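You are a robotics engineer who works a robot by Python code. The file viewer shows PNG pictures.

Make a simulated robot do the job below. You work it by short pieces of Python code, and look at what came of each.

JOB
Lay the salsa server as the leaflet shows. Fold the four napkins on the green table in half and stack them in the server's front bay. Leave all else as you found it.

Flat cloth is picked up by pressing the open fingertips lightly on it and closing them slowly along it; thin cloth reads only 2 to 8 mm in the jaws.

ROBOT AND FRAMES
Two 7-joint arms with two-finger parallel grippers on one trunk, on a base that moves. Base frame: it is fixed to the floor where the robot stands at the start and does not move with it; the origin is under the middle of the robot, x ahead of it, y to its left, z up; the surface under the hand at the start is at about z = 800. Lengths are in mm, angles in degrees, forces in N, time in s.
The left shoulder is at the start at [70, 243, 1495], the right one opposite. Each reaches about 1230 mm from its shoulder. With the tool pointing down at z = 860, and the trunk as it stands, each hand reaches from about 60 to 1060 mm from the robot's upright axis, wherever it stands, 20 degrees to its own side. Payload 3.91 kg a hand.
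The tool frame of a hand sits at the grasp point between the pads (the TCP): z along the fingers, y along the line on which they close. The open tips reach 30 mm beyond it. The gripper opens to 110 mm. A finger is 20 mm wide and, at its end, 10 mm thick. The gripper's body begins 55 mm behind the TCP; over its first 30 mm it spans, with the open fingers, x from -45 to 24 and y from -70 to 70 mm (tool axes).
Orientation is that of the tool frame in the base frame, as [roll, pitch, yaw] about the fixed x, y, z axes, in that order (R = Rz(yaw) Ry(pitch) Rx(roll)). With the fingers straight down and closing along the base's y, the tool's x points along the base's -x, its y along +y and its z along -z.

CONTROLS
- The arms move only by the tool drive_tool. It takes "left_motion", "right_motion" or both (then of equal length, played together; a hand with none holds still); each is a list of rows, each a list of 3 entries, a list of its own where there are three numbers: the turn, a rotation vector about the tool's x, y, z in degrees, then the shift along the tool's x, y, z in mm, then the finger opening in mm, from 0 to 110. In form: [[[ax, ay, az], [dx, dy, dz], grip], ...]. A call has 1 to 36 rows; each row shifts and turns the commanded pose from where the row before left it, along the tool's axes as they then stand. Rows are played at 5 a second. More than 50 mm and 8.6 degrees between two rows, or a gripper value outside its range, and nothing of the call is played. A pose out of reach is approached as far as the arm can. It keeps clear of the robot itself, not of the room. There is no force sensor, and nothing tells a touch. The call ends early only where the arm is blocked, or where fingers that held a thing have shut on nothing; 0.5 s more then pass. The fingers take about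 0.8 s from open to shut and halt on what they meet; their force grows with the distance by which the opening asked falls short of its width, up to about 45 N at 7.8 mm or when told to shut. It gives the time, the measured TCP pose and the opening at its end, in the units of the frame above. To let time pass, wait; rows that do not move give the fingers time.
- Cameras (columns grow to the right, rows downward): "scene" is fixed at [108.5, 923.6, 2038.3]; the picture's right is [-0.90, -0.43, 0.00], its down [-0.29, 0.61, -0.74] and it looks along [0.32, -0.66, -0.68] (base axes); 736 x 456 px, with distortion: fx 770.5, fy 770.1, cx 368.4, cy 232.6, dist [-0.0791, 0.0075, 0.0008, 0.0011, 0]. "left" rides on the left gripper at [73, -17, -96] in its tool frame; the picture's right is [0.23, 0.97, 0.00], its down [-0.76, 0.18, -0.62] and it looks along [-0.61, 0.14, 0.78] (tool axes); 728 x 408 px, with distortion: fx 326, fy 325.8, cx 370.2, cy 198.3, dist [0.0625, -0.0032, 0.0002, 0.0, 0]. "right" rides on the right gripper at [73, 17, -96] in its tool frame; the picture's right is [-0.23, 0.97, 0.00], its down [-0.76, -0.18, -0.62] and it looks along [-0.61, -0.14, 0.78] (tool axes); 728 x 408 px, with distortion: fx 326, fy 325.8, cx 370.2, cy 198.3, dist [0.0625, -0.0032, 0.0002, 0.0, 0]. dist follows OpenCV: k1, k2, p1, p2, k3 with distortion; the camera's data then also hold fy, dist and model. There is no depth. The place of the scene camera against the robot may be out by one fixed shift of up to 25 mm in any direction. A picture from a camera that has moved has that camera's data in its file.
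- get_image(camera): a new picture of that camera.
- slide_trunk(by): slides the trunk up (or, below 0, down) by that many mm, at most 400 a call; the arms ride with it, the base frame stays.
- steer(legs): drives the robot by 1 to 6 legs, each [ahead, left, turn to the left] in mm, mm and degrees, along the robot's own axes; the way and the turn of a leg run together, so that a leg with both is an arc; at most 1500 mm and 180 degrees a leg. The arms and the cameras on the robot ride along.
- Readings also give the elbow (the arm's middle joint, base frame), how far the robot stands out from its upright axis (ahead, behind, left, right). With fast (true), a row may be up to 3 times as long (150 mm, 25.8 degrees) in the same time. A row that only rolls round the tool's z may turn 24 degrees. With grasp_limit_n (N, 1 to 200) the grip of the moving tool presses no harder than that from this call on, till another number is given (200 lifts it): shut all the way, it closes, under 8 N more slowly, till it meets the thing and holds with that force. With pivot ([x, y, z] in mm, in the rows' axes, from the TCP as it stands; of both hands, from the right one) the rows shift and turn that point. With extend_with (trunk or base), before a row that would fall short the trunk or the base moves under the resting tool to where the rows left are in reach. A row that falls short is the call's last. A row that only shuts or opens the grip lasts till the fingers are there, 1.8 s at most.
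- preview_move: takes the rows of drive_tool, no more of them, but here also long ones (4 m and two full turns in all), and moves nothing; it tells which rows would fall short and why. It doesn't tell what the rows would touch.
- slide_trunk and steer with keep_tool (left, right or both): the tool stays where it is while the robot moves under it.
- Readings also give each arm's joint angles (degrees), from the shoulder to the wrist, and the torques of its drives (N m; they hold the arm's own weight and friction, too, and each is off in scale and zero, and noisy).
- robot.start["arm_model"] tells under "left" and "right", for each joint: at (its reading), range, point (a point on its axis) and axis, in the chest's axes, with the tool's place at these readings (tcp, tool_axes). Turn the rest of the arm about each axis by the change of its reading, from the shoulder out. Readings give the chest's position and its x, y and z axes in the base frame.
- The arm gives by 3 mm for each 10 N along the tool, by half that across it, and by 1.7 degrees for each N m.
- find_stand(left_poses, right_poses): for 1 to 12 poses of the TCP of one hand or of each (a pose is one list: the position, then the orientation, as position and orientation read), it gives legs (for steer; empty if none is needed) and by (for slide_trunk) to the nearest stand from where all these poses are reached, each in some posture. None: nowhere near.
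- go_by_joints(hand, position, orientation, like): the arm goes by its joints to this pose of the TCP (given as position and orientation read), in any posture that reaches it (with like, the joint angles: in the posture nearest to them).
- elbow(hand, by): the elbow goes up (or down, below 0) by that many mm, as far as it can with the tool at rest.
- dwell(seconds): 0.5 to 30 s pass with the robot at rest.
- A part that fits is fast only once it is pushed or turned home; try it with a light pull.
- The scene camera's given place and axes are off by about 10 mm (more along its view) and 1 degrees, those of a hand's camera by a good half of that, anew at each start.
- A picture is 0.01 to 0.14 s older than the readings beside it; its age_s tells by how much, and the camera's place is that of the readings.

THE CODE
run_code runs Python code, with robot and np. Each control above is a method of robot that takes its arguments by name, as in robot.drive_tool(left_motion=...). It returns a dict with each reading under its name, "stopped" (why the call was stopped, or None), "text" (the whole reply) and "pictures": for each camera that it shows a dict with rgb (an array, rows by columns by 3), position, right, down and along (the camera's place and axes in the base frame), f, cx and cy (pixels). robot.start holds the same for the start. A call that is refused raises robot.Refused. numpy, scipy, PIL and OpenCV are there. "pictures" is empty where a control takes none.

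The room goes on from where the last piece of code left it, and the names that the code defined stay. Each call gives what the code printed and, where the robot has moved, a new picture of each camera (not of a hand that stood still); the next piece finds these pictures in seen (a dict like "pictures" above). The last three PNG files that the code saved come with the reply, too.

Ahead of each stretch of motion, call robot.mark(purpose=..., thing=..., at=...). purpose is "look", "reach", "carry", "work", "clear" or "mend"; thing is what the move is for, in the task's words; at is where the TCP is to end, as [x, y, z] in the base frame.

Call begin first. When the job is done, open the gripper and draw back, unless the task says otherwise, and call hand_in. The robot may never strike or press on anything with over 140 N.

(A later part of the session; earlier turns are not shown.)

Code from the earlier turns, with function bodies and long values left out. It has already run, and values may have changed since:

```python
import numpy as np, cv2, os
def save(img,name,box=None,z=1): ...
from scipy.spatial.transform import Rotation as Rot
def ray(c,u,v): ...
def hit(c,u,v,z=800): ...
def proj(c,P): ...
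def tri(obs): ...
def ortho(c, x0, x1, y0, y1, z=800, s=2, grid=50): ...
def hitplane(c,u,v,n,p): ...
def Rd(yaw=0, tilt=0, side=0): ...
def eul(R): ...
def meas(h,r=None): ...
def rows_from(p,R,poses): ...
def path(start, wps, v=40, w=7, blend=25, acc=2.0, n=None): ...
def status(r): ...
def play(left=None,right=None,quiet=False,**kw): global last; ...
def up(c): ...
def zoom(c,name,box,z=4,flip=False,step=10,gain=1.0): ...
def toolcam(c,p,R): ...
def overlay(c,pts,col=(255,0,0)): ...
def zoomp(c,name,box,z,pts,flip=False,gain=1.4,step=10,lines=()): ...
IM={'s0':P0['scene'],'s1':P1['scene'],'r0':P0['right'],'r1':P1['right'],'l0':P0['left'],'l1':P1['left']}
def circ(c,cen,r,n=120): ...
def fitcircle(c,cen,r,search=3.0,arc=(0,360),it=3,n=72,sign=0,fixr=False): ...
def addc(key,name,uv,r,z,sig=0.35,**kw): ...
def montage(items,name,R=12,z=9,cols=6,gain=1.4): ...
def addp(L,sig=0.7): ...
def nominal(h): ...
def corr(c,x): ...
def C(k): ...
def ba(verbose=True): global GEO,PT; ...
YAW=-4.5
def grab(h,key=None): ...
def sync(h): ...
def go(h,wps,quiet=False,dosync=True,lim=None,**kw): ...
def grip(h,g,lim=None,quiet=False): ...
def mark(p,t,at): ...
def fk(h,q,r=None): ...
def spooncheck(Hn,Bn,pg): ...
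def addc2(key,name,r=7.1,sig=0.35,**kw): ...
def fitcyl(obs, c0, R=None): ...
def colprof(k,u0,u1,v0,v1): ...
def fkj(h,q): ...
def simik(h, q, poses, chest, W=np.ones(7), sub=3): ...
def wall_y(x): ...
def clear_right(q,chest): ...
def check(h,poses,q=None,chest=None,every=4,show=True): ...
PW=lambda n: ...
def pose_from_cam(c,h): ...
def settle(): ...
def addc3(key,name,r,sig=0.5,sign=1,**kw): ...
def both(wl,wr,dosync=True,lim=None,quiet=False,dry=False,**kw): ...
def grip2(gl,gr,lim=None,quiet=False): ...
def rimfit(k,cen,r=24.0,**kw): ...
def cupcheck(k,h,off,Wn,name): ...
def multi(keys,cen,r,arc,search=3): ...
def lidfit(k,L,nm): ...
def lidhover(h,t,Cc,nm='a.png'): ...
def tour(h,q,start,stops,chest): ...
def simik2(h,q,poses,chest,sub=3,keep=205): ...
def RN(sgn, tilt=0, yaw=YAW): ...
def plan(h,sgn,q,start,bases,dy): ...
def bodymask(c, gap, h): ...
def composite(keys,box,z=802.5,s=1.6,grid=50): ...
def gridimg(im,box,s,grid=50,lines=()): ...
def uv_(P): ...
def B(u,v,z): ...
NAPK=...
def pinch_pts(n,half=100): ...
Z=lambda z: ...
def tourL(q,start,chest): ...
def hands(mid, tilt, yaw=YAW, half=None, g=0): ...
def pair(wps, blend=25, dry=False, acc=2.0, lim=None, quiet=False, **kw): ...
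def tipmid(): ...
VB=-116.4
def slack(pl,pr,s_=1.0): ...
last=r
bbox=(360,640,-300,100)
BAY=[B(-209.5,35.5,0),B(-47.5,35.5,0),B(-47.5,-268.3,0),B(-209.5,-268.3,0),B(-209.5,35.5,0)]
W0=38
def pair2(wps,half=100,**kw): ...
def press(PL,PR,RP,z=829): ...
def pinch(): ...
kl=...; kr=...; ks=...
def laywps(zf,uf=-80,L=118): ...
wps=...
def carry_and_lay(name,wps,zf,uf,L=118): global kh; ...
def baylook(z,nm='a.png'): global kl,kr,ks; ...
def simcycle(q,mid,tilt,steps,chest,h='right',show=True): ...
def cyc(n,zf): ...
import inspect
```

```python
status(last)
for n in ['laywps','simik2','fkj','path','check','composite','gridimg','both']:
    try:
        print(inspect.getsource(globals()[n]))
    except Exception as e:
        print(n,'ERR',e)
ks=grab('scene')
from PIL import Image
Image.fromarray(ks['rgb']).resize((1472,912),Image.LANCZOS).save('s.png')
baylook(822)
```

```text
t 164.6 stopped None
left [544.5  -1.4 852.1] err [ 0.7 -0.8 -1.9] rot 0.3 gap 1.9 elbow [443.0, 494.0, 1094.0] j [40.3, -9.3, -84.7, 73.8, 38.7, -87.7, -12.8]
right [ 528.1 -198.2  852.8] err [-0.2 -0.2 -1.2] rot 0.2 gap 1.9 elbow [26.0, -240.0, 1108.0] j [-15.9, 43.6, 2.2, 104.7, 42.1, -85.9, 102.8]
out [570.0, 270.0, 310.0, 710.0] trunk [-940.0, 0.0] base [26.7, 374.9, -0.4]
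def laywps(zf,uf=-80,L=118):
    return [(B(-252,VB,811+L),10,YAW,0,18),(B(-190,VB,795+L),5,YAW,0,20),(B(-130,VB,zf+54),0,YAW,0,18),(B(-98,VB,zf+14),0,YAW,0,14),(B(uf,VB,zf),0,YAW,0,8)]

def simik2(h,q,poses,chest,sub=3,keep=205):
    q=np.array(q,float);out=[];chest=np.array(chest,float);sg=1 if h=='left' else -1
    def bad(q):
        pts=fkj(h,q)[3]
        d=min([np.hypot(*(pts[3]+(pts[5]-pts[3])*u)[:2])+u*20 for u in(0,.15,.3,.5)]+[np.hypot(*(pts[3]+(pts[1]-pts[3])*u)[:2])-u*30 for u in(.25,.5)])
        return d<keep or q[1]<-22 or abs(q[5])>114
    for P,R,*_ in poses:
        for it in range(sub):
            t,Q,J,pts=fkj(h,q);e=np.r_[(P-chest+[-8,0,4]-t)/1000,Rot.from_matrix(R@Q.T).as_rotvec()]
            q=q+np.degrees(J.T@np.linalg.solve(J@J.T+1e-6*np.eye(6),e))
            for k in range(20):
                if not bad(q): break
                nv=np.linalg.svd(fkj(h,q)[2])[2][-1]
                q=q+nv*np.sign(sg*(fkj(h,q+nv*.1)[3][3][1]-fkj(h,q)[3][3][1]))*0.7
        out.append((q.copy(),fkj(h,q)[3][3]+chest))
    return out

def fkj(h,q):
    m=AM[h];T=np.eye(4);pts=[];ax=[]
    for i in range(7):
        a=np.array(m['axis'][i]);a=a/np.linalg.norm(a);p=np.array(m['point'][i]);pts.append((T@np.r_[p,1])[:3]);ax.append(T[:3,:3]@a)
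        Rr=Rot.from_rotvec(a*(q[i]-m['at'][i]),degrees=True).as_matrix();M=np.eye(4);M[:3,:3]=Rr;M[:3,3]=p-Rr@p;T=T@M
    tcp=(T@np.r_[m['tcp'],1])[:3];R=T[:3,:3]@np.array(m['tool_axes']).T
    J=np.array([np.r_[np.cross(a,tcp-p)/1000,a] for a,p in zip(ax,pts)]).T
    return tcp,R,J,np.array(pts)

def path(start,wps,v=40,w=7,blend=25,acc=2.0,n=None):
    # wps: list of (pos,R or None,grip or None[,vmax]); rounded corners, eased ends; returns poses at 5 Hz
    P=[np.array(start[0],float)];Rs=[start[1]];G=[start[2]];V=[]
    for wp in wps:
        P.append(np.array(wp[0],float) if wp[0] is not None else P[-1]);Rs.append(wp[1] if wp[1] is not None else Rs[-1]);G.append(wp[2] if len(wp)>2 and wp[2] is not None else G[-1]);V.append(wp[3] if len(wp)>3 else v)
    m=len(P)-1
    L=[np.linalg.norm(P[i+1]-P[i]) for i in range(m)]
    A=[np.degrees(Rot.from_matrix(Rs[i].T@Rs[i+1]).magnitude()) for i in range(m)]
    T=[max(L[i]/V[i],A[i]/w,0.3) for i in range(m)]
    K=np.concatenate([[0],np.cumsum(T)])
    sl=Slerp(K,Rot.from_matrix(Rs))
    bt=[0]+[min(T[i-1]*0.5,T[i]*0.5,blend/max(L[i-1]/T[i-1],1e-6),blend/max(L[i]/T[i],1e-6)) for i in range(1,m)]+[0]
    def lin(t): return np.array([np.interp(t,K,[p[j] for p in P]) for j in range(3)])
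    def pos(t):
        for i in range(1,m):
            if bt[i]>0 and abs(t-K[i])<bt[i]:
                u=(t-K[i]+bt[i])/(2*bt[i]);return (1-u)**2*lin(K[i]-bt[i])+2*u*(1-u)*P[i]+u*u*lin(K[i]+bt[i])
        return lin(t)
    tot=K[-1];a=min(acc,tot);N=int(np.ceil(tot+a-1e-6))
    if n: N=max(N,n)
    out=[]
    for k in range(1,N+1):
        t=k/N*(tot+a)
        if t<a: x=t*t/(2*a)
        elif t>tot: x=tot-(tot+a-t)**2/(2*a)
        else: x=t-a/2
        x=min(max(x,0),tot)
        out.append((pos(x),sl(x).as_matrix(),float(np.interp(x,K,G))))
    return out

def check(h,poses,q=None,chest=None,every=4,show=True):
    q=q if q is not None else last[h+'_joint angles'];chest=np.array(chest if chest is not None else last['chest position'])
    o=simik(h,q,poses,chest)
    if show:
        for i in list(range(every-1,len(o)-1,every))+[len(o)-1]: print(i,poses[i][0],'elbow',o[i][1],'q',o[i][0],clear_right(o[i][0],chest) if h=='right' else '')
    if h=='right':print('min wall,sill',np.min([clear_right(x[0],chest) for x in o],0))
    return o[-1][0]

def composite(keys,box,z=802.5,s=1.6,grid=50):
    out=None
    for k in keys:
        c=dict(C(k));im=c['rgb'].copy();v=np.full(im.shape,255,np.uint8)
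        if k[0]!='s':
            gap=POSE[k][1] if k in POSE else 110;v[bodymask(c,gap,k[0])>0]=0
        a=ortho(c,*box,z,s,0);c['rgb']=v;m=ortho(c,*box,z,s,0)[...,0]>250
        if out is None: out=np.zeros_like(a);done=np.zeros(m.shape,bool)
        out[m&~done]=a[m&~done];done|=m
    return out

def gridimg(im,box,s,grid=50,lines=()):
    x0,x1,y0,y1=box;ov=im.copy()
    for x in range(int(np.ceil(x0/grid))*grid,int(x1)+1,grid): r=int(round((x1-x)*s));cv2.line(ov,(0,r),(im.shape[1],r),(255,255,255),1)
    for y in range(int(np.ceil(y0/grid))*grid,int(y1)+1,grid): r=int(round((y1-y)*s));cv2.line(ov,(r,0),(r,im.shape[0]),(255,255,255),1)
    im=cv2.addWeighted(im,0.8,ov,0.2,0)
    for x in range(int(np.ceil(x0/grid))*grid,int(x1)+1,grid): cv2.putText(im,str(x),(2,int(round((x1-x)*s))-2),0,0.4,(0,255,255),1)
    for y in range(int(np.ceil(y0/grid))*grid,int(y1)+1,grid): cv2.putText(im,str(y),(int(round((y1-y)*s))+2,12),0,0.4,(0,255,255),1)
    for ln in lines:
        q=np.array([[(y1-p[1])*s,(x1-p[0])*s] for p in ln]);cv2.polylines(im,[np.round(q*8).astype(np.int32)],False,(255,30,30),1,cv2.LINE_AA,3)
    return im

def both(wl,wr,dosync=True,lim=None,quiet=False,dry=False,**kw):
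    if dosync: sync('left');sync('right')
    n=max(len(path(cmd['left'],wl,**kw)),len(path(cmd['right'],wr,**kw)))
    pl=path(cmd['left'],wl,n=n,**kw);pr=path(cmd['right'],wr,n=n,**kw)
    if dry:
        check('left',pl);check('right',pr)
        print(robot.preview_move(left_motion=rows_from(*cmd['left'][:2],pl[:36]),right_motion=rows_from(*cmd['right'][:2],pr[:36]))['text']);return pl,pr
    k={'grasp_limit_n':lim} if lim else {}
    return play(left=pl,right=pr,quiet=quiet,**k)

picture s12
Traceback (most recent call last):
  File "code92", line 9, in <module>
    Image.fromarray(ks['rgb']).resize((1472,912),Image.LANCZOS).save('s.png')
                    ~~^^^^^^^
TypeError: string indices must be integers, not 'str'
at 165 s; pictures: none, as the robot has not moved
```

```python
Image.fromarray(C(ks)['rgb']).resize((1472,912),Image.LANCZOS).save('s.png')
baylook(822)
ch=np.array(last['chest position']);qr=np.array(last['right_joint angles'],float);ql=np.array(last['left_joint angles'],float)
def swing(h,q,dz):
    q=np.array(q,float);z0=fkj(h,q)[3][3][2];t0,Q0=fkj(h,q)[:2]
    for k in range(400):
        if abs(fkj(h,q)[3][3][2]-z0)>=abs(dz): break
        nv=np.linalg.svd(fkj(h,q)[2])[2][-1]
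        q=q+nv*np.sign(dz*(fkj(h,q+nv*.1)[3][3][2]-fkj(h,q)[3][3][2]))*0.5
        t,Q,J,pts=fkj(h,q);e=np.r_[(t0-t)/1000,Rot.from_matrix(Q0@Q.T).as_rotvec()]
        q=q+np.degrees(J.T@np.linalg.solve(J@J.T+1e-6*np.eye(6),e))
    return q
m=tipmid()
for dz in(0,-10,-20,-30):
    q=swing('right',qr,dz);print('dz',dz,fkj('right',q)[3][3]+ch,q.round())
    simcycle(q,m,0,cyc('pink',824)+cyc('yellow',830),ch)
```

```text
picture r44
picture l27
picture s13
dz 0 [  30.8 -249.5 1107.8] [-16.  44.   2. 105.  42. -86. 103.]
pink       elbow [171. 102. 957.] q [   4.    5.  -41.  102.    7. -102.  137.] trunk dist 297 pitch -110 [95.6 68.8]
front      elbow [-157. -305. 1286.] q [-57.  51.  24. 130.  44. -68. 114.] trunk dist 298 pitch -111 [41.6 75.4]
lay        elbow [  54. -321. 1188.] q [-16.  56.  -9. 106.  50. -77. 113.] trunk dist 689 pitch -77 [ 6.1 79.3]
yellow     elbow [ 414.  126. 1052.] q [ 32.   2. -42.  67.  23. -91. 132.] trunk dist 447 pitch -102 [11.7 62.7]
front      elbow [ -69. -384. 1408.] q [-73.  68.  28. 130.  44. -54. 131.] trunk dist 448 pitch -102 [-40.2  64.3]
lay        elbow [ 338. -363. 1496.] q [-81. 114.  20. 106.  69. -31. 145.] trunk dist 761 pitch -54 [-54.2 172.2]
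dz -10 [  28.6 -237.  1096.4] [-16.  42.   4. 105.  41. -87. 101.]
pink       elbow [164. 111. 956.] q [   3.    4.  -40.  102.    5. -102.  135.] trunk dist 286 pitch -111 [109.4  74.9]
front      elbow [-166. -289. 1265.] q [-55.  48.  25. 130.  44. -70. 111.] trunk dist 286 pitch -111 [57.7 80.2]
lay        elbow [  47. -309. 1172.] q [-16.  54.  -6. 106.  49. -79. 111.] trunk dist 677 pitch -79 [21.6 71.3]
yellow     elbow [ 410.  132. 1050.] q [ 32.   2. -41.  67.  21. -91. 131.] trunk dist 441 pitch -102 [26.7 62.7]
front      elbow [ -89. -372. 1385.] q [-69.  65.  26. 130.  44. -56. 127.] trunk dist 441 pitch -102 [-24.7  62.9]
lay        elbow [  76. -350. 1233.] q [-13.  62. -15. 106.  54. -72. 117.] trunk dist 719 pitch -72 [-52.   94.6]
dz -20 [  27.1 -225.9 1086.9] [-16.  40.   5. 105.  40. -88. 100.]
pink       elbow [157. 119. 955.] q [   3.    3.  -39.  102.    4. -102.  134.] trunk dist 276 pitch -111 [121.6  82.1]
front      elbow [-173. -274. 1248.] q [-54.  46.  25. 130.  44. -72. 109.] trunk dist 276 pitch -111 [72.  87.4]
lay        elbow [  41. -297. 1159.] q [-17.  52.  -4. 106.  48. -81. 109.] trunk dist 665 pitch -82 [35.4 66.3]
yellow     elbow [ 406.  137. 1047.] q [ 31.   1. -40.  67.  20. -91. 130.] trunk dist 435 pitch -103 [40.2 63.2]
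front      elbow [-107. -359. 1363.] q [-66.  62.  25. 130.  45. -59. 124.] trunk dist 435 pitch -103 [-9.5 64.3]
lay        elbow [  84. -358. 1247.] q [-12.  64. -18. 106.  55. -70. 118.] trunk dist 727 pitch -70 [-45.1  98.5]
dz -30 [  26.1 -214.6 1077.6] [-15.  38.   6. 105.  38. -90.  99.]
pink       elbow [151. 128. 955.] q [   2.    2.  -38.  102.    3. -102.  133.] trunk dist 265 pitch -111 [134.1  90.8]
front      elbow [-179. -259. 1231.] q [-52.  43.  25. 130.  43. -74. 107.] trunk dist 266 pitch -111 [86.7 93.5]
lay        elbow [  36. -285. 1145.] q [-17.  49.  -2. 106.  46. -82. 108.] trunk dist 654 pitch -84 [49.5 63.9]
yellow     elbow [ 402.  142. 1045.] q [ 31.   1. -38.  67.  19. -92. 129.] trunk dist 429 pitch -104 [54.2 64.1]
front      elbow [-124. -345. 1340.] q [-63.  58.  25. 130.  45. -62. 121.] trunk dist 429 pitch -103 [ 4.2 67.3]
lay        elbow [  76. -350. 1232.] q [-13.  62. -15. 106.  54. -72. 117.] trunk dist 719 pitch -72 [-31.9  94.3]
at 165 s; pictures: s.png, a.png
```

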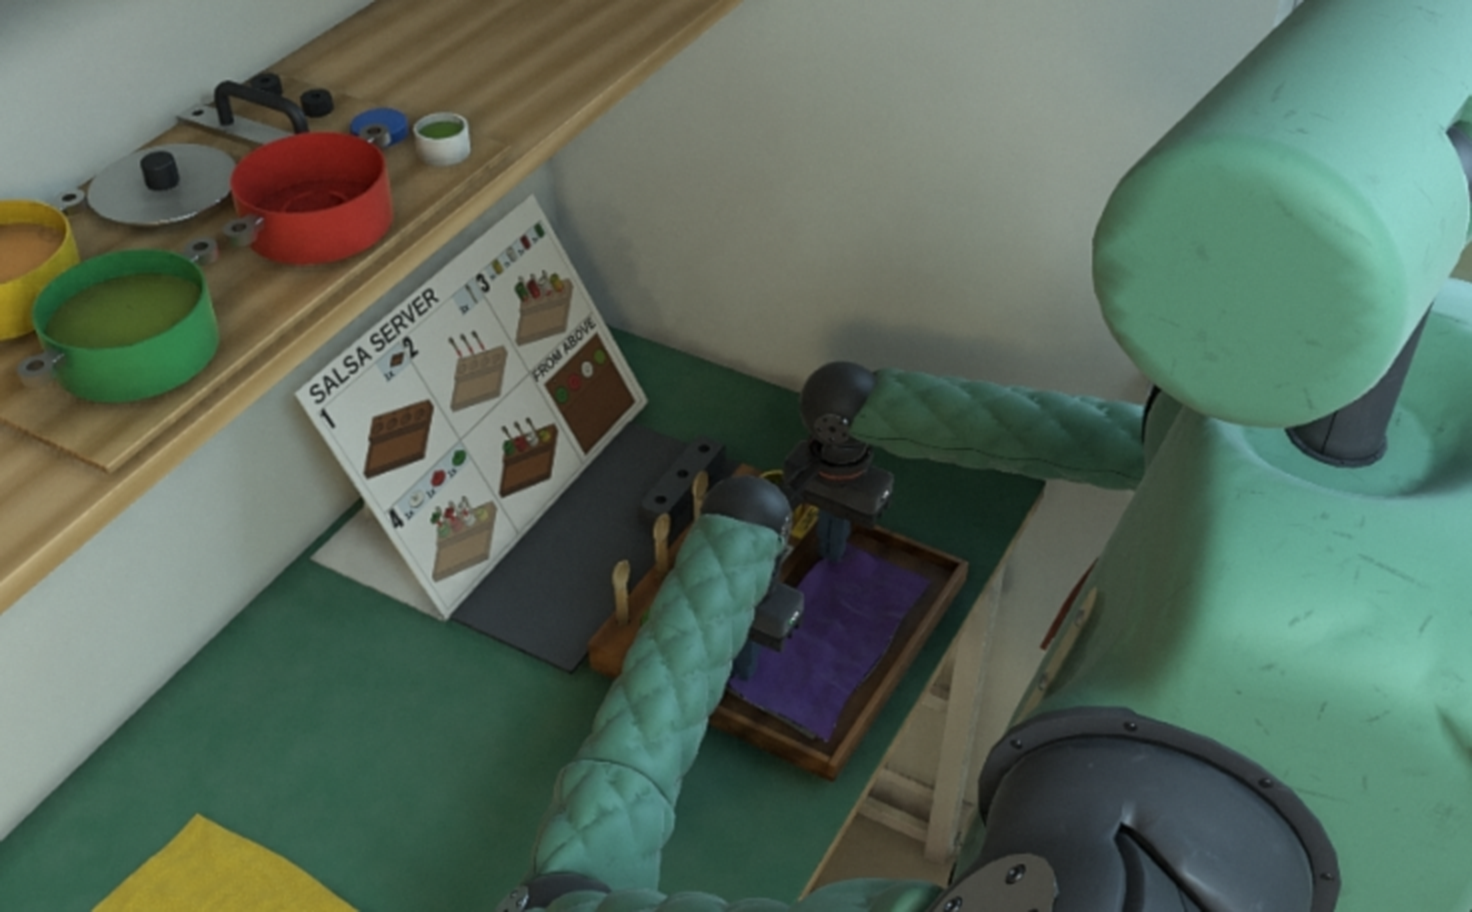

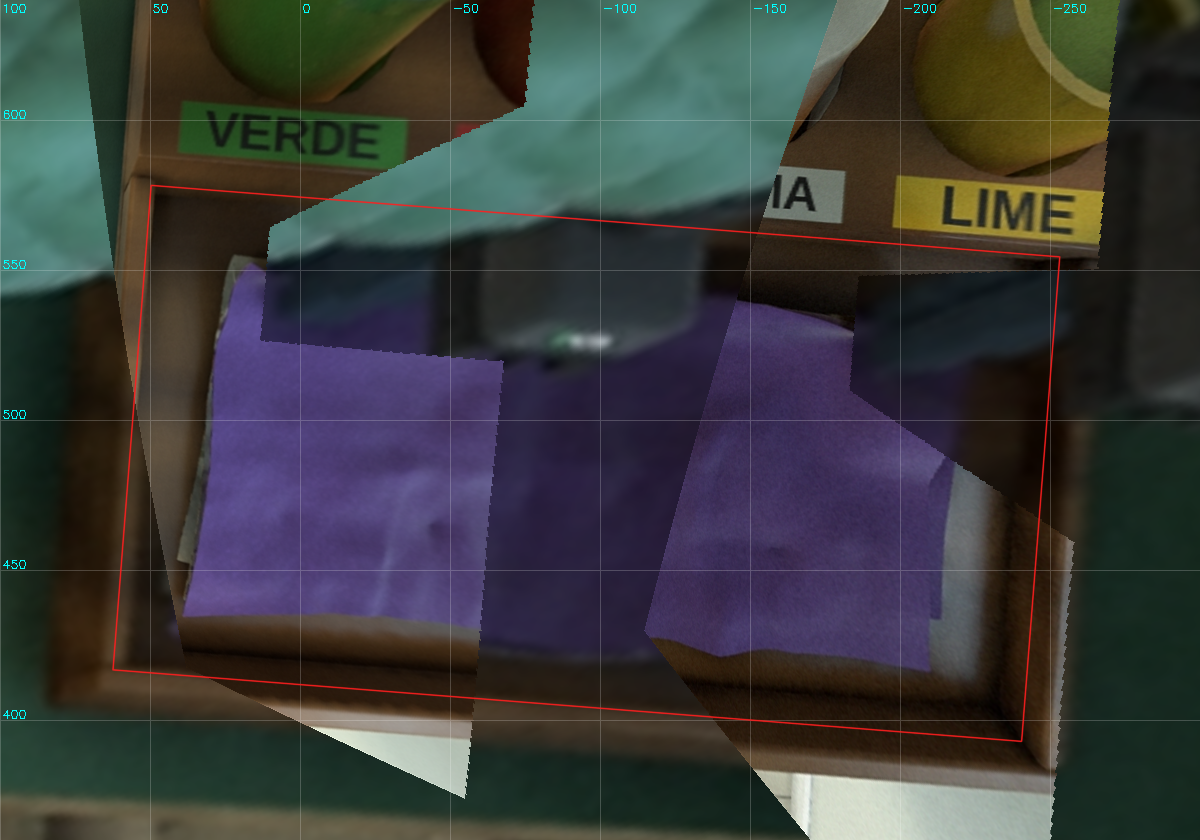

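```python
mark('clear','purple napkin',B(-80,VB-100,890))
grip2(22,22,quiet=True)
r=robot.elbow(hand='right',by=-30);last=r;print(r['text'][:300]);status(r)
sync('left');sync('right')
PL,PR,yw=pinch_pts('pink');PL=PL+[0,-3,0];PR=PR+[0,-3,0];mP=(PL+PR)/2
m=tipmid();print(m)
pl,pr=pair2([(m+Z(35),0,YAW,26,14),(m+[-12,25,105],8,YAW,W0,28),(mP+[-15,-40,905],5,yw,W0,42),(mP+Z(870),0,yw,W0,26)],blend=40)
for p in pl[:10]: print(p[0],p[2])
```

```text
t: 166.4
left_position: [544.2, -1.4, 851.6]
left_orientation: [179.8, -0.2, 85.4]
left_finger_gap: 21.8
left_joint angles: [40.2, -9.4, -84.7, 73.7, 38.7, -87.7, -12.8]
left_joint torques: [32.42, -20.8, 10.35, 12.28, -0.07, -0.23, 0.03]
left_elbow: [443.0, 493.0, 1094.0]
right_position: [528.5, -1
t 166.4 stopped None
left [544.2  -1.4 851.6] err [ 0.4 -0.8 -2.4] rot 0.3 gap 21.8 elbow [443.0, 493.0, 1094.0] j [40.2, -9.4, -84.7, 73.7, 38.7, -87.7, -12.8]
right [ 528.5 -198.6  852.9] err [ 0.2 -0.6 -1.1] rot 0.2 gap 21.8 elbow [22.0, -203.0, 1077.0] j [-15.3, 38.2, 6.5, 104.6, 38.2, -89.7, 98.2]
out [570.0, 270.0, 310.0, 670.0] trunk [-940.0, 0.0] base [26.7, 374.9, -0.4]
[ 536.4 -100.   822.2]
5 [530.2  25.6 946.8] elbow [ 469.1  526.2 1106.9] q [ 42.9  -4.9 -85.   89.8  35.7 -96.1  -5.8] 
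11 [536.2 261.8 947.6] elbow [ 453.1  760.5 1112.7] q [ 41.9  20.1 -83.  112.5  37.9 -95.3  -8.2] 
17 [544.7 510.5 937.9] elbow [ 361.   981.8 1200.3] q [ 40.2  47.3 -80.1 122.9  42.5 -83.1 -19.2] 
22 [565.  626.5 900. ] elbow [ 318.2 1039.  1247.1] q [ 39.8  56.3 -79.5 116.9  50.9 -74.8 -30.9] 
right end (array([   3.1,    1.3,  -37. ,  108.3,    3.2, -110.2,  132.3]), array([161.6, 134.6, 956.3])) [136.1  92.6]
23 every row is in reach
[544.2  -1.1 855.1] 22.390744508678658
[544.2  -0.9 865.5] 23.56297803471463
[543.8   0.4 880.7] 25.144142040442155
[540.9   5.1 900.4] 28.023564648254705
[535.5  13.3 924.6] 32.434213617564694
[530.3  26.7 946.8] 36.84486258687468
[529.2  56.  955.4] 38.0
[530.5  97.1 954.1] 38.0
[531.9 138.5 952.5] 38.0
[533.4 180.  950.9] 38.0
at 166 s; pictures: scene, right, left
```

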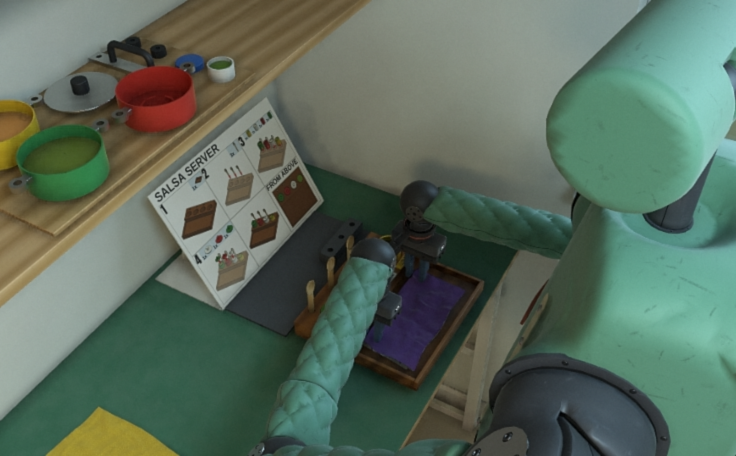

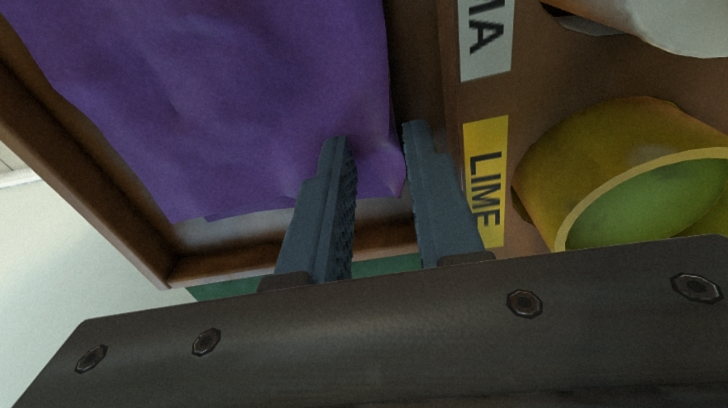

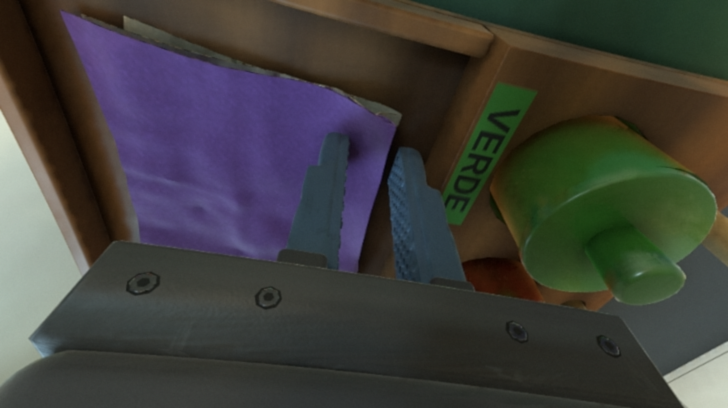

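```python
mark('reach','pink napkin',mP+Z(900))
r=play(left=pl,right=pr)
kr=grab('right');kl=grab('left');ks=grab('scene')
box=(380,740,350,720)
c=np.array(NAPK['pink']);print(c)
ln=[list(c)+[c[0]],[PL[:2],PR[:2]]]
save(gridimg(composite([kr,kl,ks],box,s=2.5),box,2.5,lines=ln),'a.png')
save(gridimg(composite([kl,kr,ks],box,s=2.5),box,2.5,lines=ln),'b.png')
save(gridimg(composite([ks],bbox,z=822,s=3),bbox,3,lines=[BAY]),'c.png')
```

```text
t 172.0 stopped None
left [565.1 627.5 901.1] err [ 0.  -0.1  1.1] rot 0.3 gap 36.7 elbow [323.0, 1042.0, 1240.0] j [39.9, 55.3, -79.0, 117.1, 50.2, -75.7, -30.0]
right [550.  428.3 900.6] err [0.1 0.1 0.6] rot 0.3 gap 36.7 elbow [155.0, 140.0, 956.0] j [2.8, 1.7, -35.7, 109.1, 3.0, -109.7, 130.9]
out [590.0, 270.0, 760.0, 320.0] trunk [-940.0, 0.0] base [26.7, 375.0, -0.4]
picture r45
picture l28
picture s14
[[693.5 646. ]
 [674.5 394.5]
 [421.5 416.5]
 [440.5 666.5]]
at 172 s; pictures: scene, right, left, a.png, b.png, c.png
```

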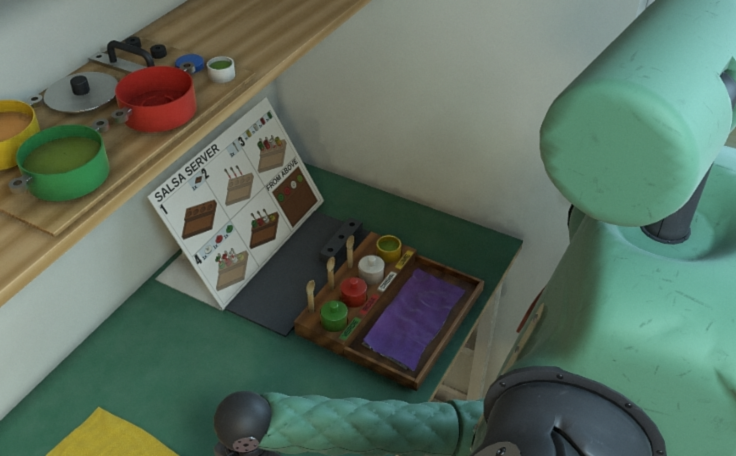

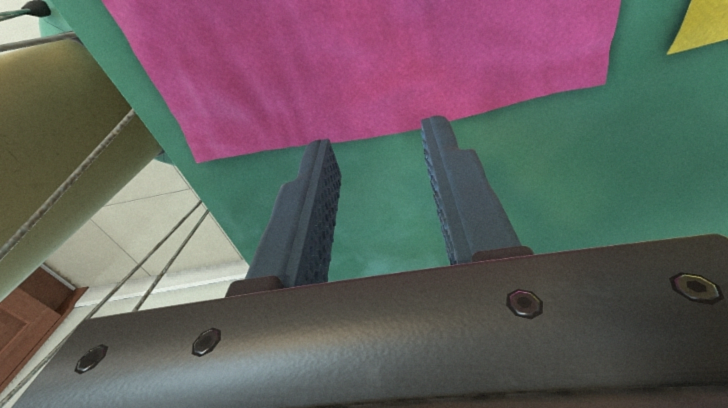

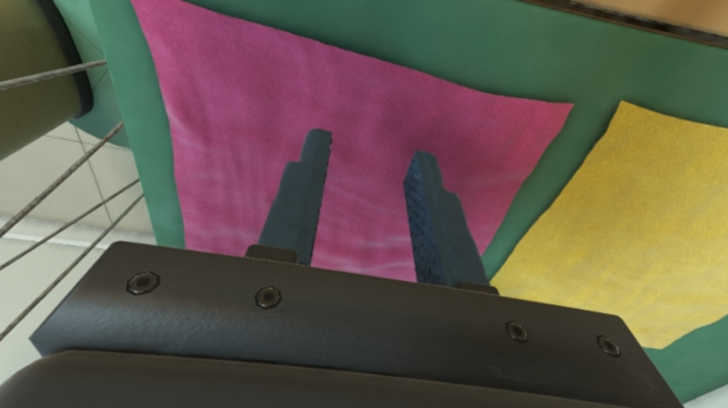

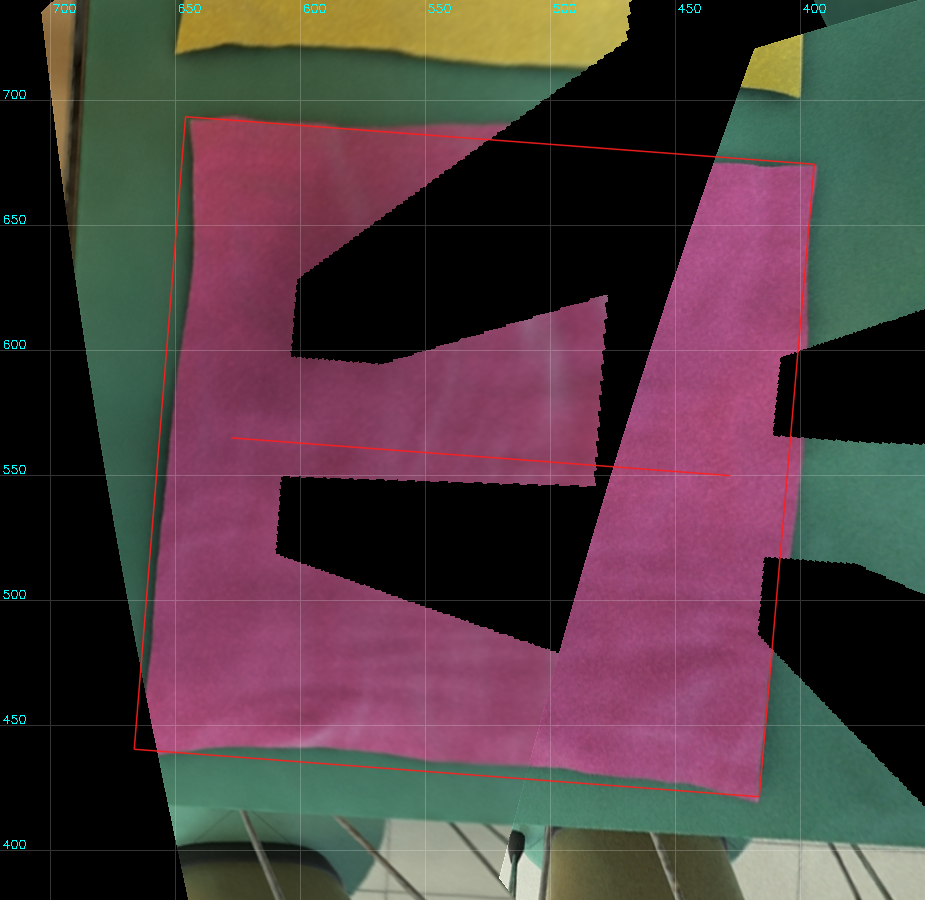

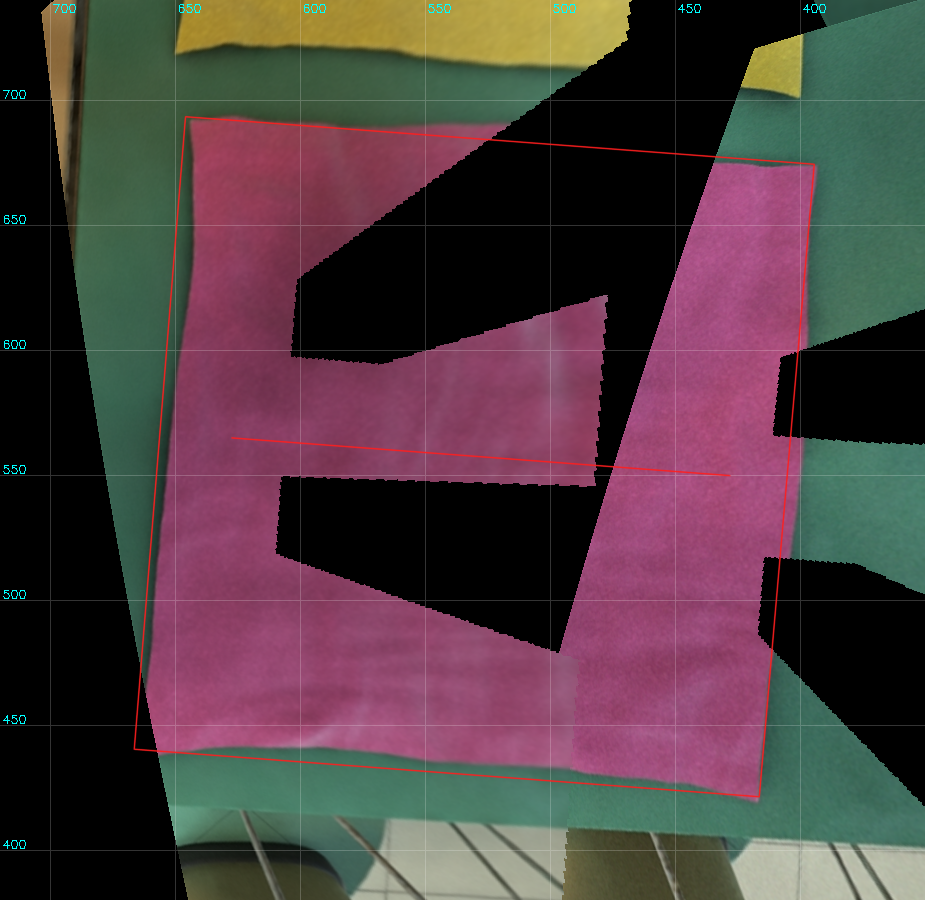

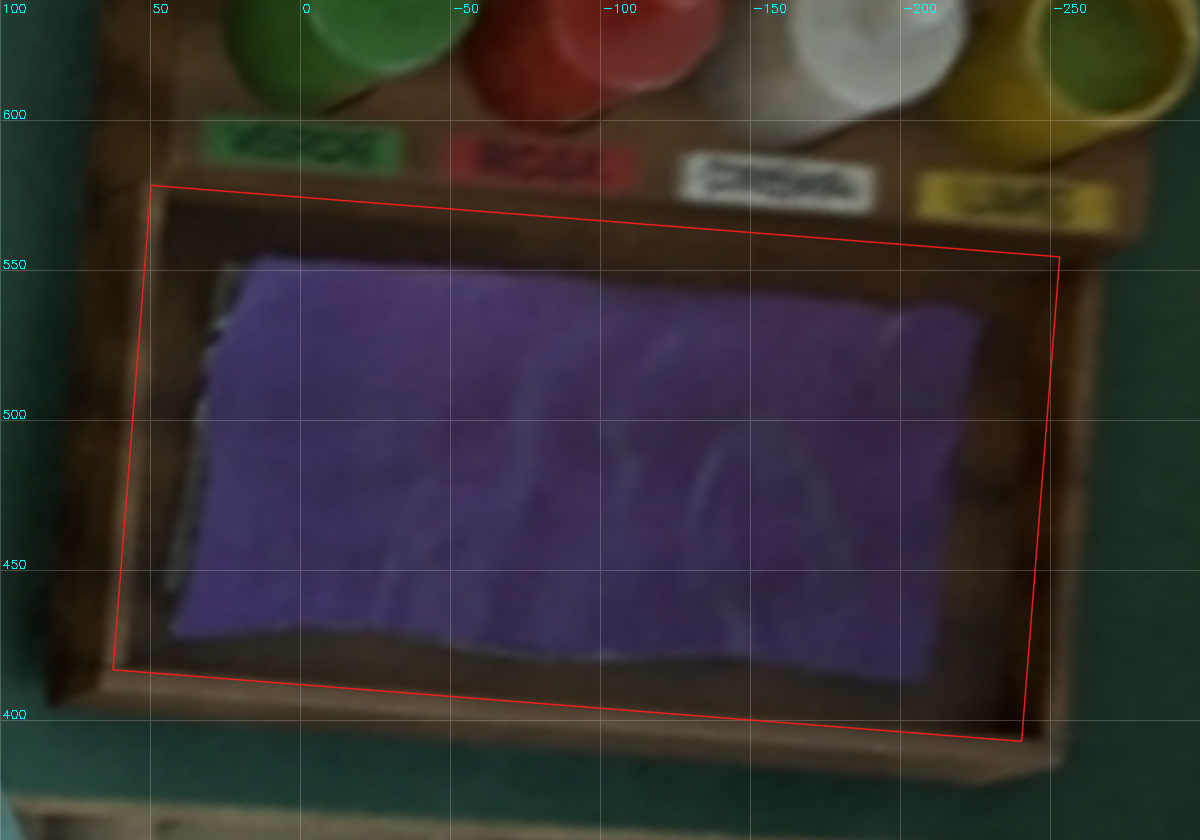

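```python
RP=RN(1,0,yw)
mark('reach','pink napkin',PL+Z(831))
press(PL,PR,RP)
dzl=meas('left')[0][2]-829;dzr=meas('right')[0][2]-829;print(dzl,dzr)
if min(dzl,dzr)>0.8:
    mark('work','pink napkin',PL+Z(831))
    r=pinch()
```

```text
t 173.7 stopped None
left [565.6 627.4 831.1] err [ 0.5 -0.2  2.1] rot 0.3 gap 36.5 elbow [321.0, 1024.0, 1211.0] j [36.8, 52.4, -80.4, 110.2, 46.9, -70.9, -31.4]
right [549.9 428.1 831.1] err [-0.  -0.1  2.1] rot 0.1 gap 36.7 elbow [145.0, 131.0, 955.0] j [1.7, 2.6, -36.1, 102.4, 3.1, -101.8, 131.0]
out [600.0, 270.0, 740.0, 330.0] trunk [-940.0, 0.0] base [26.7, 374.9, -0.4]
[-3.8 -0.4 -2.9  0.1  0.3 -0.1 -0. ] [-1.1  1.9  0.5 -2.6 -0.4 -0.1 -0. ]
2.1000000000000227 2.1000000000000227
t 176.8 stopped None
left [565.8 627.4 831.1] err [ 0.7 -0.2  2.1] rot 0.4 gap 1.9 elbow [322.0, 1024.0, 1210.0] j [36.8, 52.3, -80.3, 110.2, 46.9, -71.2, -31.3]
right [550.5 428.2 831.1] err [0.6 0.  2.1] rot 0.1 gap 1.9 elbow [146.0, 132.0, 955.0] j [1.8, 2.5, -36.1, 102.3, 3.0, -102.0, 130.9]
out [600.0, 270.0, 740.0, 330.0] trunk [-940.0, 0.0] base [26.7, 374.9, -0.4]
at 177 s; pictures: scene, right, left
```

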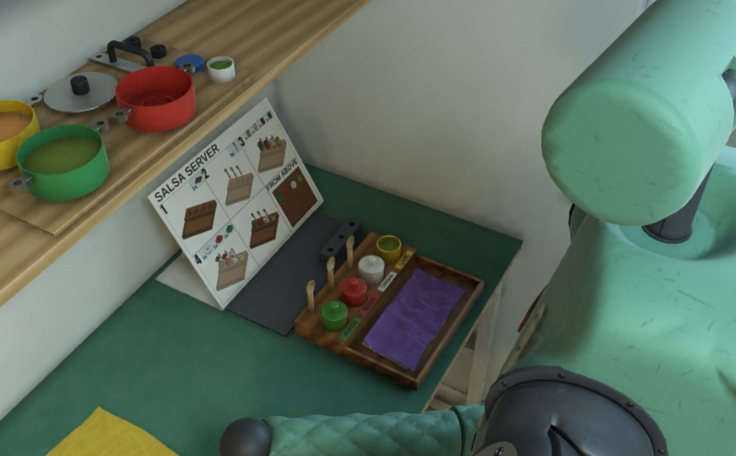

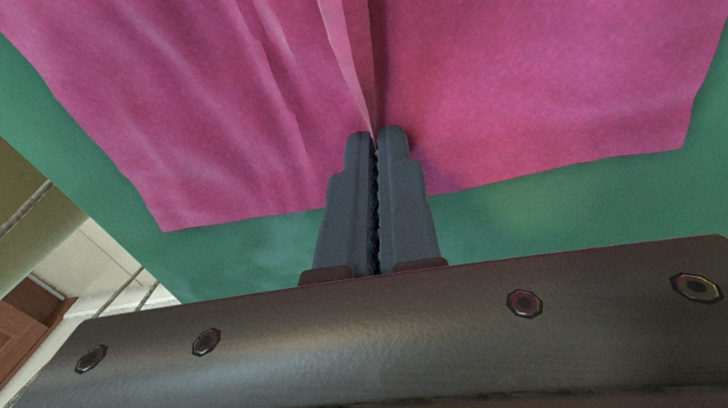

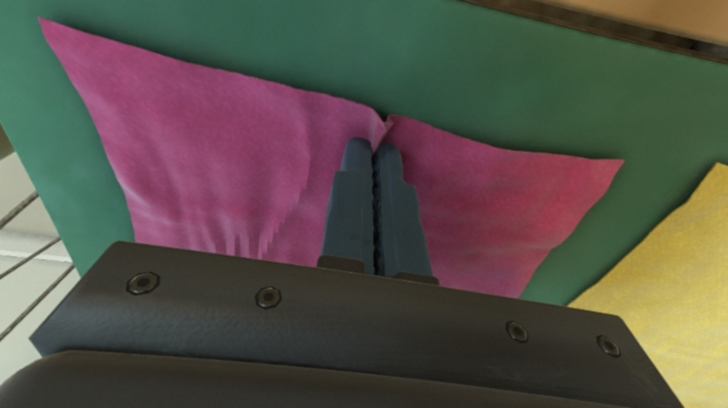

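```python
m=tipmid();ch=np.array(last['chest position'])
wps=[(np.r_[m[:2],880],5,yw,0,20),(np.r_[m[0]-15,m[1]-15,962],14,yw,0,28),(np.r_[490,200,962],18,yw,0,38)]
st=[('front',wps+[(B(-243,VB+8,956),14,YAW,0,36),(B(-252,VB,929),10,YAW,0,18)]),('lay',laywps(829,-78)[1:])]
q=simcycle(last['right_joint angles'],m,0,st,ch)
q=simcycle(last['left_joint angles'],m,0,st,ch,h='left')
```

```text
front      elbow [-180. -249. 1236.] q [-52.  44.  26. 129.  45. -73. 106.] trunk dist 268 pitch -110 [ 97.2 108.2]
lay        elbow [  36. -277. 1151.] q [-17.  50.  -2. 104.  47. -82. 107.] trunk dist 658 pitch -83 [57.9 74.1]
front      elbow [ 381.  503. 1048.] q [  32.   -9.  -89.   99.   23. -106.    2.] trunk dist 365 pitch -108 
lay        elbow [ 416.  485. 1078.] q [ 36. -11. -80.  73.  34. -91. -16.] trunk dist 366 pitch -106
at 177 s; pictures: none, as the robot has not moved
```

```python
ok=carry_and_lay('pink',wps,829,-78);print(ok)
baylook(826)
save(np.vstack([C(kh[0])['rgb'],C(kh[1])['rgb']]),'b.png')
```

```text
5 [556.7 623.4 932.8] elbow [ 307.5 1058.8 1251. ] q [ 38.7  57.5 -78.3 122.9  43.1 -74.8 -25.9] 
11 [518.7 474.7 990.9] elbow [ 367.7  970.8 1178.9] q [ 39.   43.9 -79.9 130.9  30.5 -89.5 -12.1] 
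17 [471.4 259.6 989.7] elbow [ 428.4  756.  1086. ] q [  38.1   18.2  -85.   122.    23.3 -103.1   -3.1] 
23 [390.4  64.4 985.9] elbow [ 406.8  549.  1055. ] q [  34.5   -3.9  -89.   106.5   21.3 -108.3    2. ] 
27 [365.3  14.5 958.5] elbow [ 381.2  503.9 1047.7] q [  31.8   -8.7  -89.3   99.    23.  -105.9    1.7] 
right end (array([-52.5,  43.7,  26.4, 129.2,  44.6, -73.3, 106. ]), array([-179.9, -248.5, 1235.8])) [ 97.2 108.2]
28 every row is in reach
t 183.6 stopped None
left [365.4  14.4 958.2] err [ 0.2  0.9 -0.3] rot 0.2 gap 1.9 elbow [385.0, 510.0, 1046.0] j [32.4, -7.5, -89.1, 100.1, 22.9, -105.5, 1.8]
right [ 348.7 -184.1  957.9] err [-0.9 -0.2 -0.6] rot 0.1 gap 1.9 elbow [-178.0, -244.0, 1221.0] j [-50.3, 42.7, 25.1, 129.8, 43.1, -75.0, 106.2]
out [440.0, 290.0, 310.0, 720.0] trunk [-940.0, 0.0] base [26.7, 374.9, -0.4]
picture r46
picture l29
t 187.7 stopped None
left [543.9  -0.2 858.6] err [ 0.1  0.4 -0.4] rot 0.3 gap 1.9 elbow [420.0, 493.0, 1075.0] j [36.7, -9.5, -80.0, 74.9, 34.0, -90.6, -15.5]
right [ 527.2 -197.8  858.8] err [-1.1  0.2 -0.2] rot 0.3 gap 1.9 elbow [32.0, -269.0, 1137.0] j [-16.2, 48.3, -1.1, 105.5, 45.1, -83.1, 106.8]
out [570.0, 270.0, 310.0, 740.0] trunk [-940.0, 0.0] base [26.7, 374.9, -0.4]
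True
picture r47
picture l30
picture s15
at 188 s; pictures: scene, right, left, a.png, b.png
```

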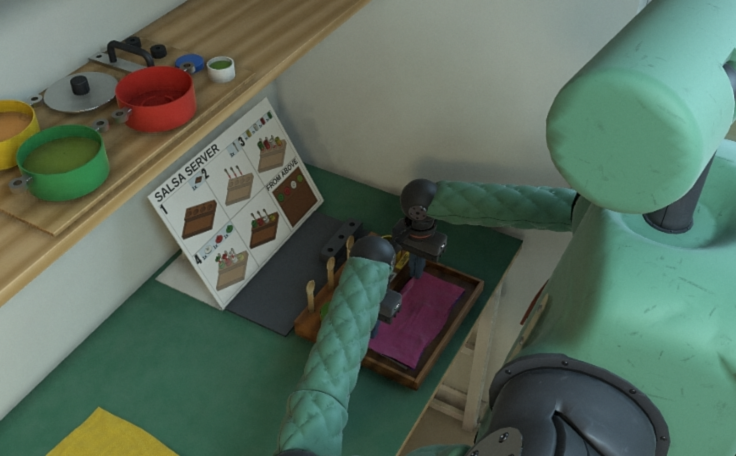

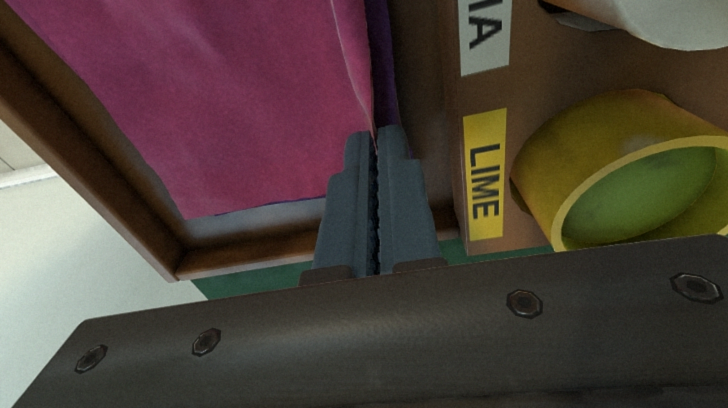

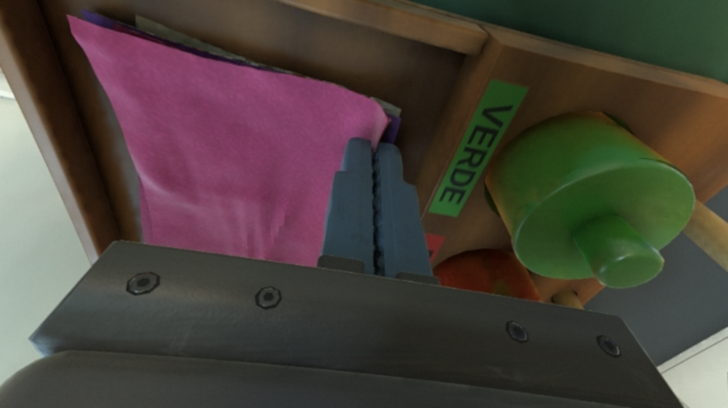

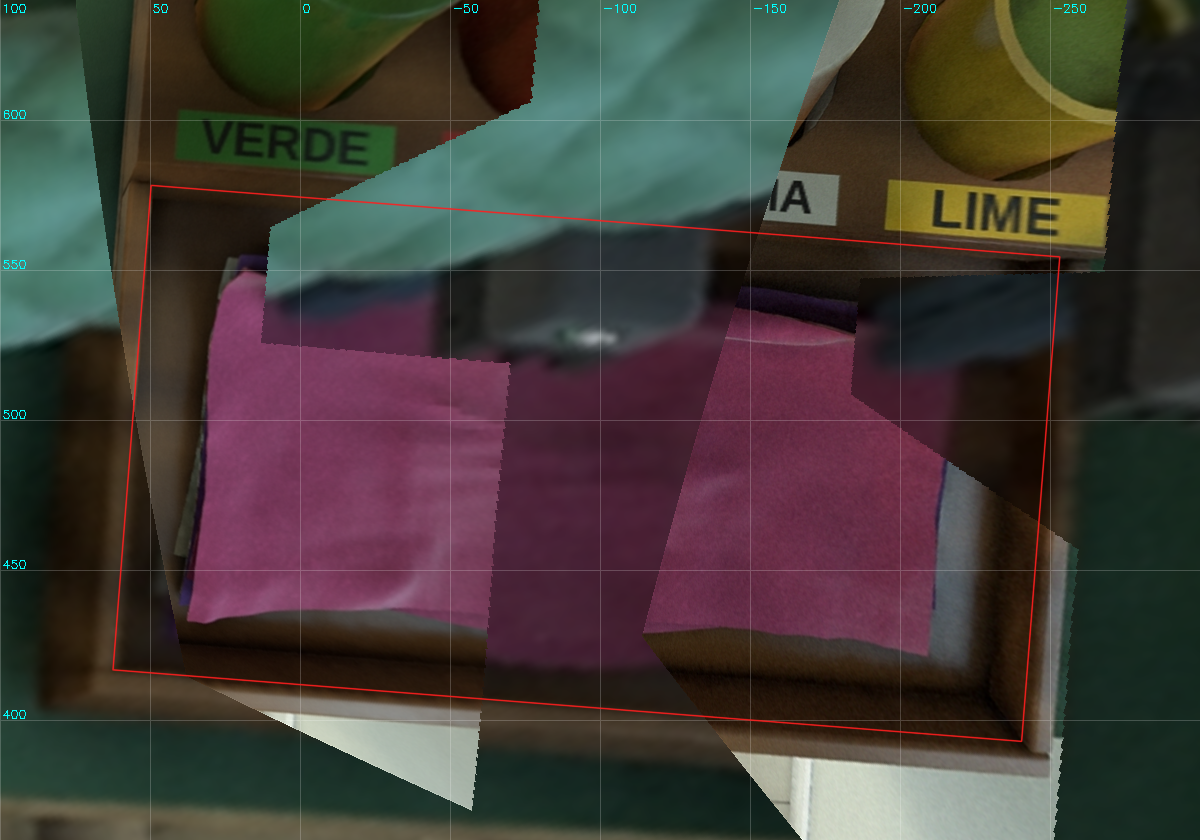

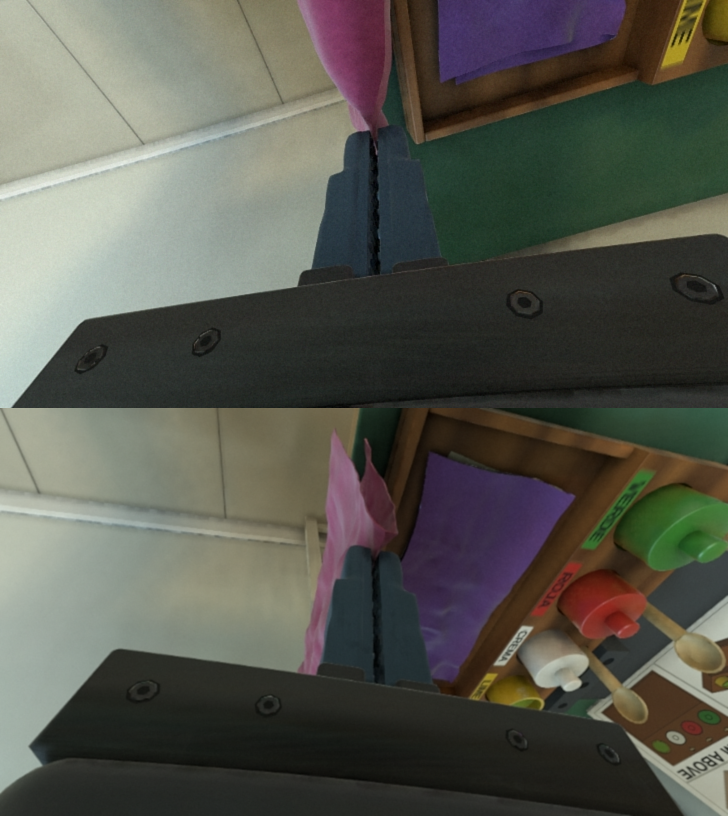

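```python
ch=np.array(last['chest position']);qr=np.array(last['right_joint angles'],float);m=tipmid()
for dz in(-50,-70,-85,-100):
    q=swing('right',qr,dz);print('dz',dz,fkj('right',q)[3][3]+ch,q.round())
    q=simcycle(q,m,0,cyc('yellow',829),ch)
    simcycle(q,B(-78,VB,835),0,[('clear',[(B(-78,VB,870),0,YAW,0,14),(B(-130,VB+60,1000),8,YAW,0,30)])],ch)
simcycle(last['left_joint angles'],m,0,cyc('yellow',829),ch,h='left')
```

```text
dz -50 [  25.9 -226.4 1086.8] [-16.  40.   6. 106.  39. -89. 100.]
yellow     elbow [ 385.  171. 1035.] q [ 28.  -3. -32.  67.  12. -93. 125.] trunk dist 399 pitch -106 [121.7  81.8]
front      elbow [-176. -267. 1239.] q [-53.  45.  25. 130.  44. -73. 108.] trunk dist 398 pitch -105 [78.9 89.4]
lay        elbow [  38. -294. 1154.] q [-17.  51.  -3. 106.  47. -82. 109.] trunk dist 662 pitch -83 [41.  64.7]
clear      elbow [ -21. -320. 1207.] q [-30.  54.  12. 130.  49. -87. 120.] trunk dist 663 pitch -87 [35.4 65. ]
dz -70 [  24.5 -199.6 1065.4] [-15.  36.   8. 106.  37. -92.  97.]
yellow     elbow [ 377.  185. 1032.] q [ 27.  -5. -29.  67.   9. -93. 123.] trunk dist 381 pitch -106 [150.8 104.3]
front      elbow [-186. -232. 1202.] q [-49.  39.  26. 130.  42. -77. 104.] trunk dist 376 pitch -105 [113.6 108.7]
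lay        elbow [  28. -265. 1123.] q [-17.  46.   1. 106.  44. -86. 105.] trunk dist 633 pitch -88 [73.8 65.8]
clear      elbow [ -30. -284. 1161.] q [-27.  48.  14. 130.  46. -93. 115.] trunk dist 634 pitch -93 [71.1 64.4]
dz -85 [  24.9 -179.7 1051.1] [-15.  33.  10. 106.  34. -93.  95.]
yellow     elbow [ 372.  196. 1030.] q [ 27.  -6. -26.  67.   7. -94. 121.] trunk dist 365 pitch -107 [171.6 123.7]
front      elbow [-190. -206. 1176.] q [-47.  36.  27. 130.  41. -80. 100.] trunk dist 358 pitch -105 [139.2 125.9]
lay        elbow [  24. -243. 1102.] q [-17.  43.   4. 106.  42. -88. 103.] trunk dist 611 pitch -91 [98. 73.]
clear      elbow [ -33. -257. 1132.] q [-26.  44.  15. 130.  44. -96. 112.] trunk dist 612 pitch -96 [97.6 70.7]
dz -100 [  26.7 -157.5 1036.3] [-14.  31.  13. 106.  32. -95.  92.]
yellow     elbow [ 366.  208. 1029.] q [ 26.  -7. -24.  67.   4. -94. 119.] trunk dist 346 pitch -107 [195. 147.]
front      elbow [-192. -177. 1150.] q [-45.  32.  28. 130.  40. -83.  97.] trunk dist 337 pitch -106 [168.1 144.5]
lay        elbow [  21. -219. 1081.] q [-16.  39.   7. 106.  39. -91. 100.] trunk dist 587 pitch -94 [125.2  87.1]
clear      elbow [ -34. -227. 1103.] q [-24.  39.  17. 130.  42. -99. 108.] trunk dist 587 pitch -99 [127.   86.2]
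yellow     elbow [ 440.  881. 1172.] q [ 45.  34. -68.  74.  56. -75. -57.] trunk dist 400 pitch -100 
front      elbow [ 361.  501. 1031.] q [  29.   -8.  -87.  101.   20. -107.   -1.] trunk dist 349 pitch -110 
lay        elbow [ 403.  482. 1063.] q [ 34. -10. -77.  76.  31. -93. -18.] trunk dist 350 pitch -107
at 188 s; pictures: none, as the robot has not moved
```

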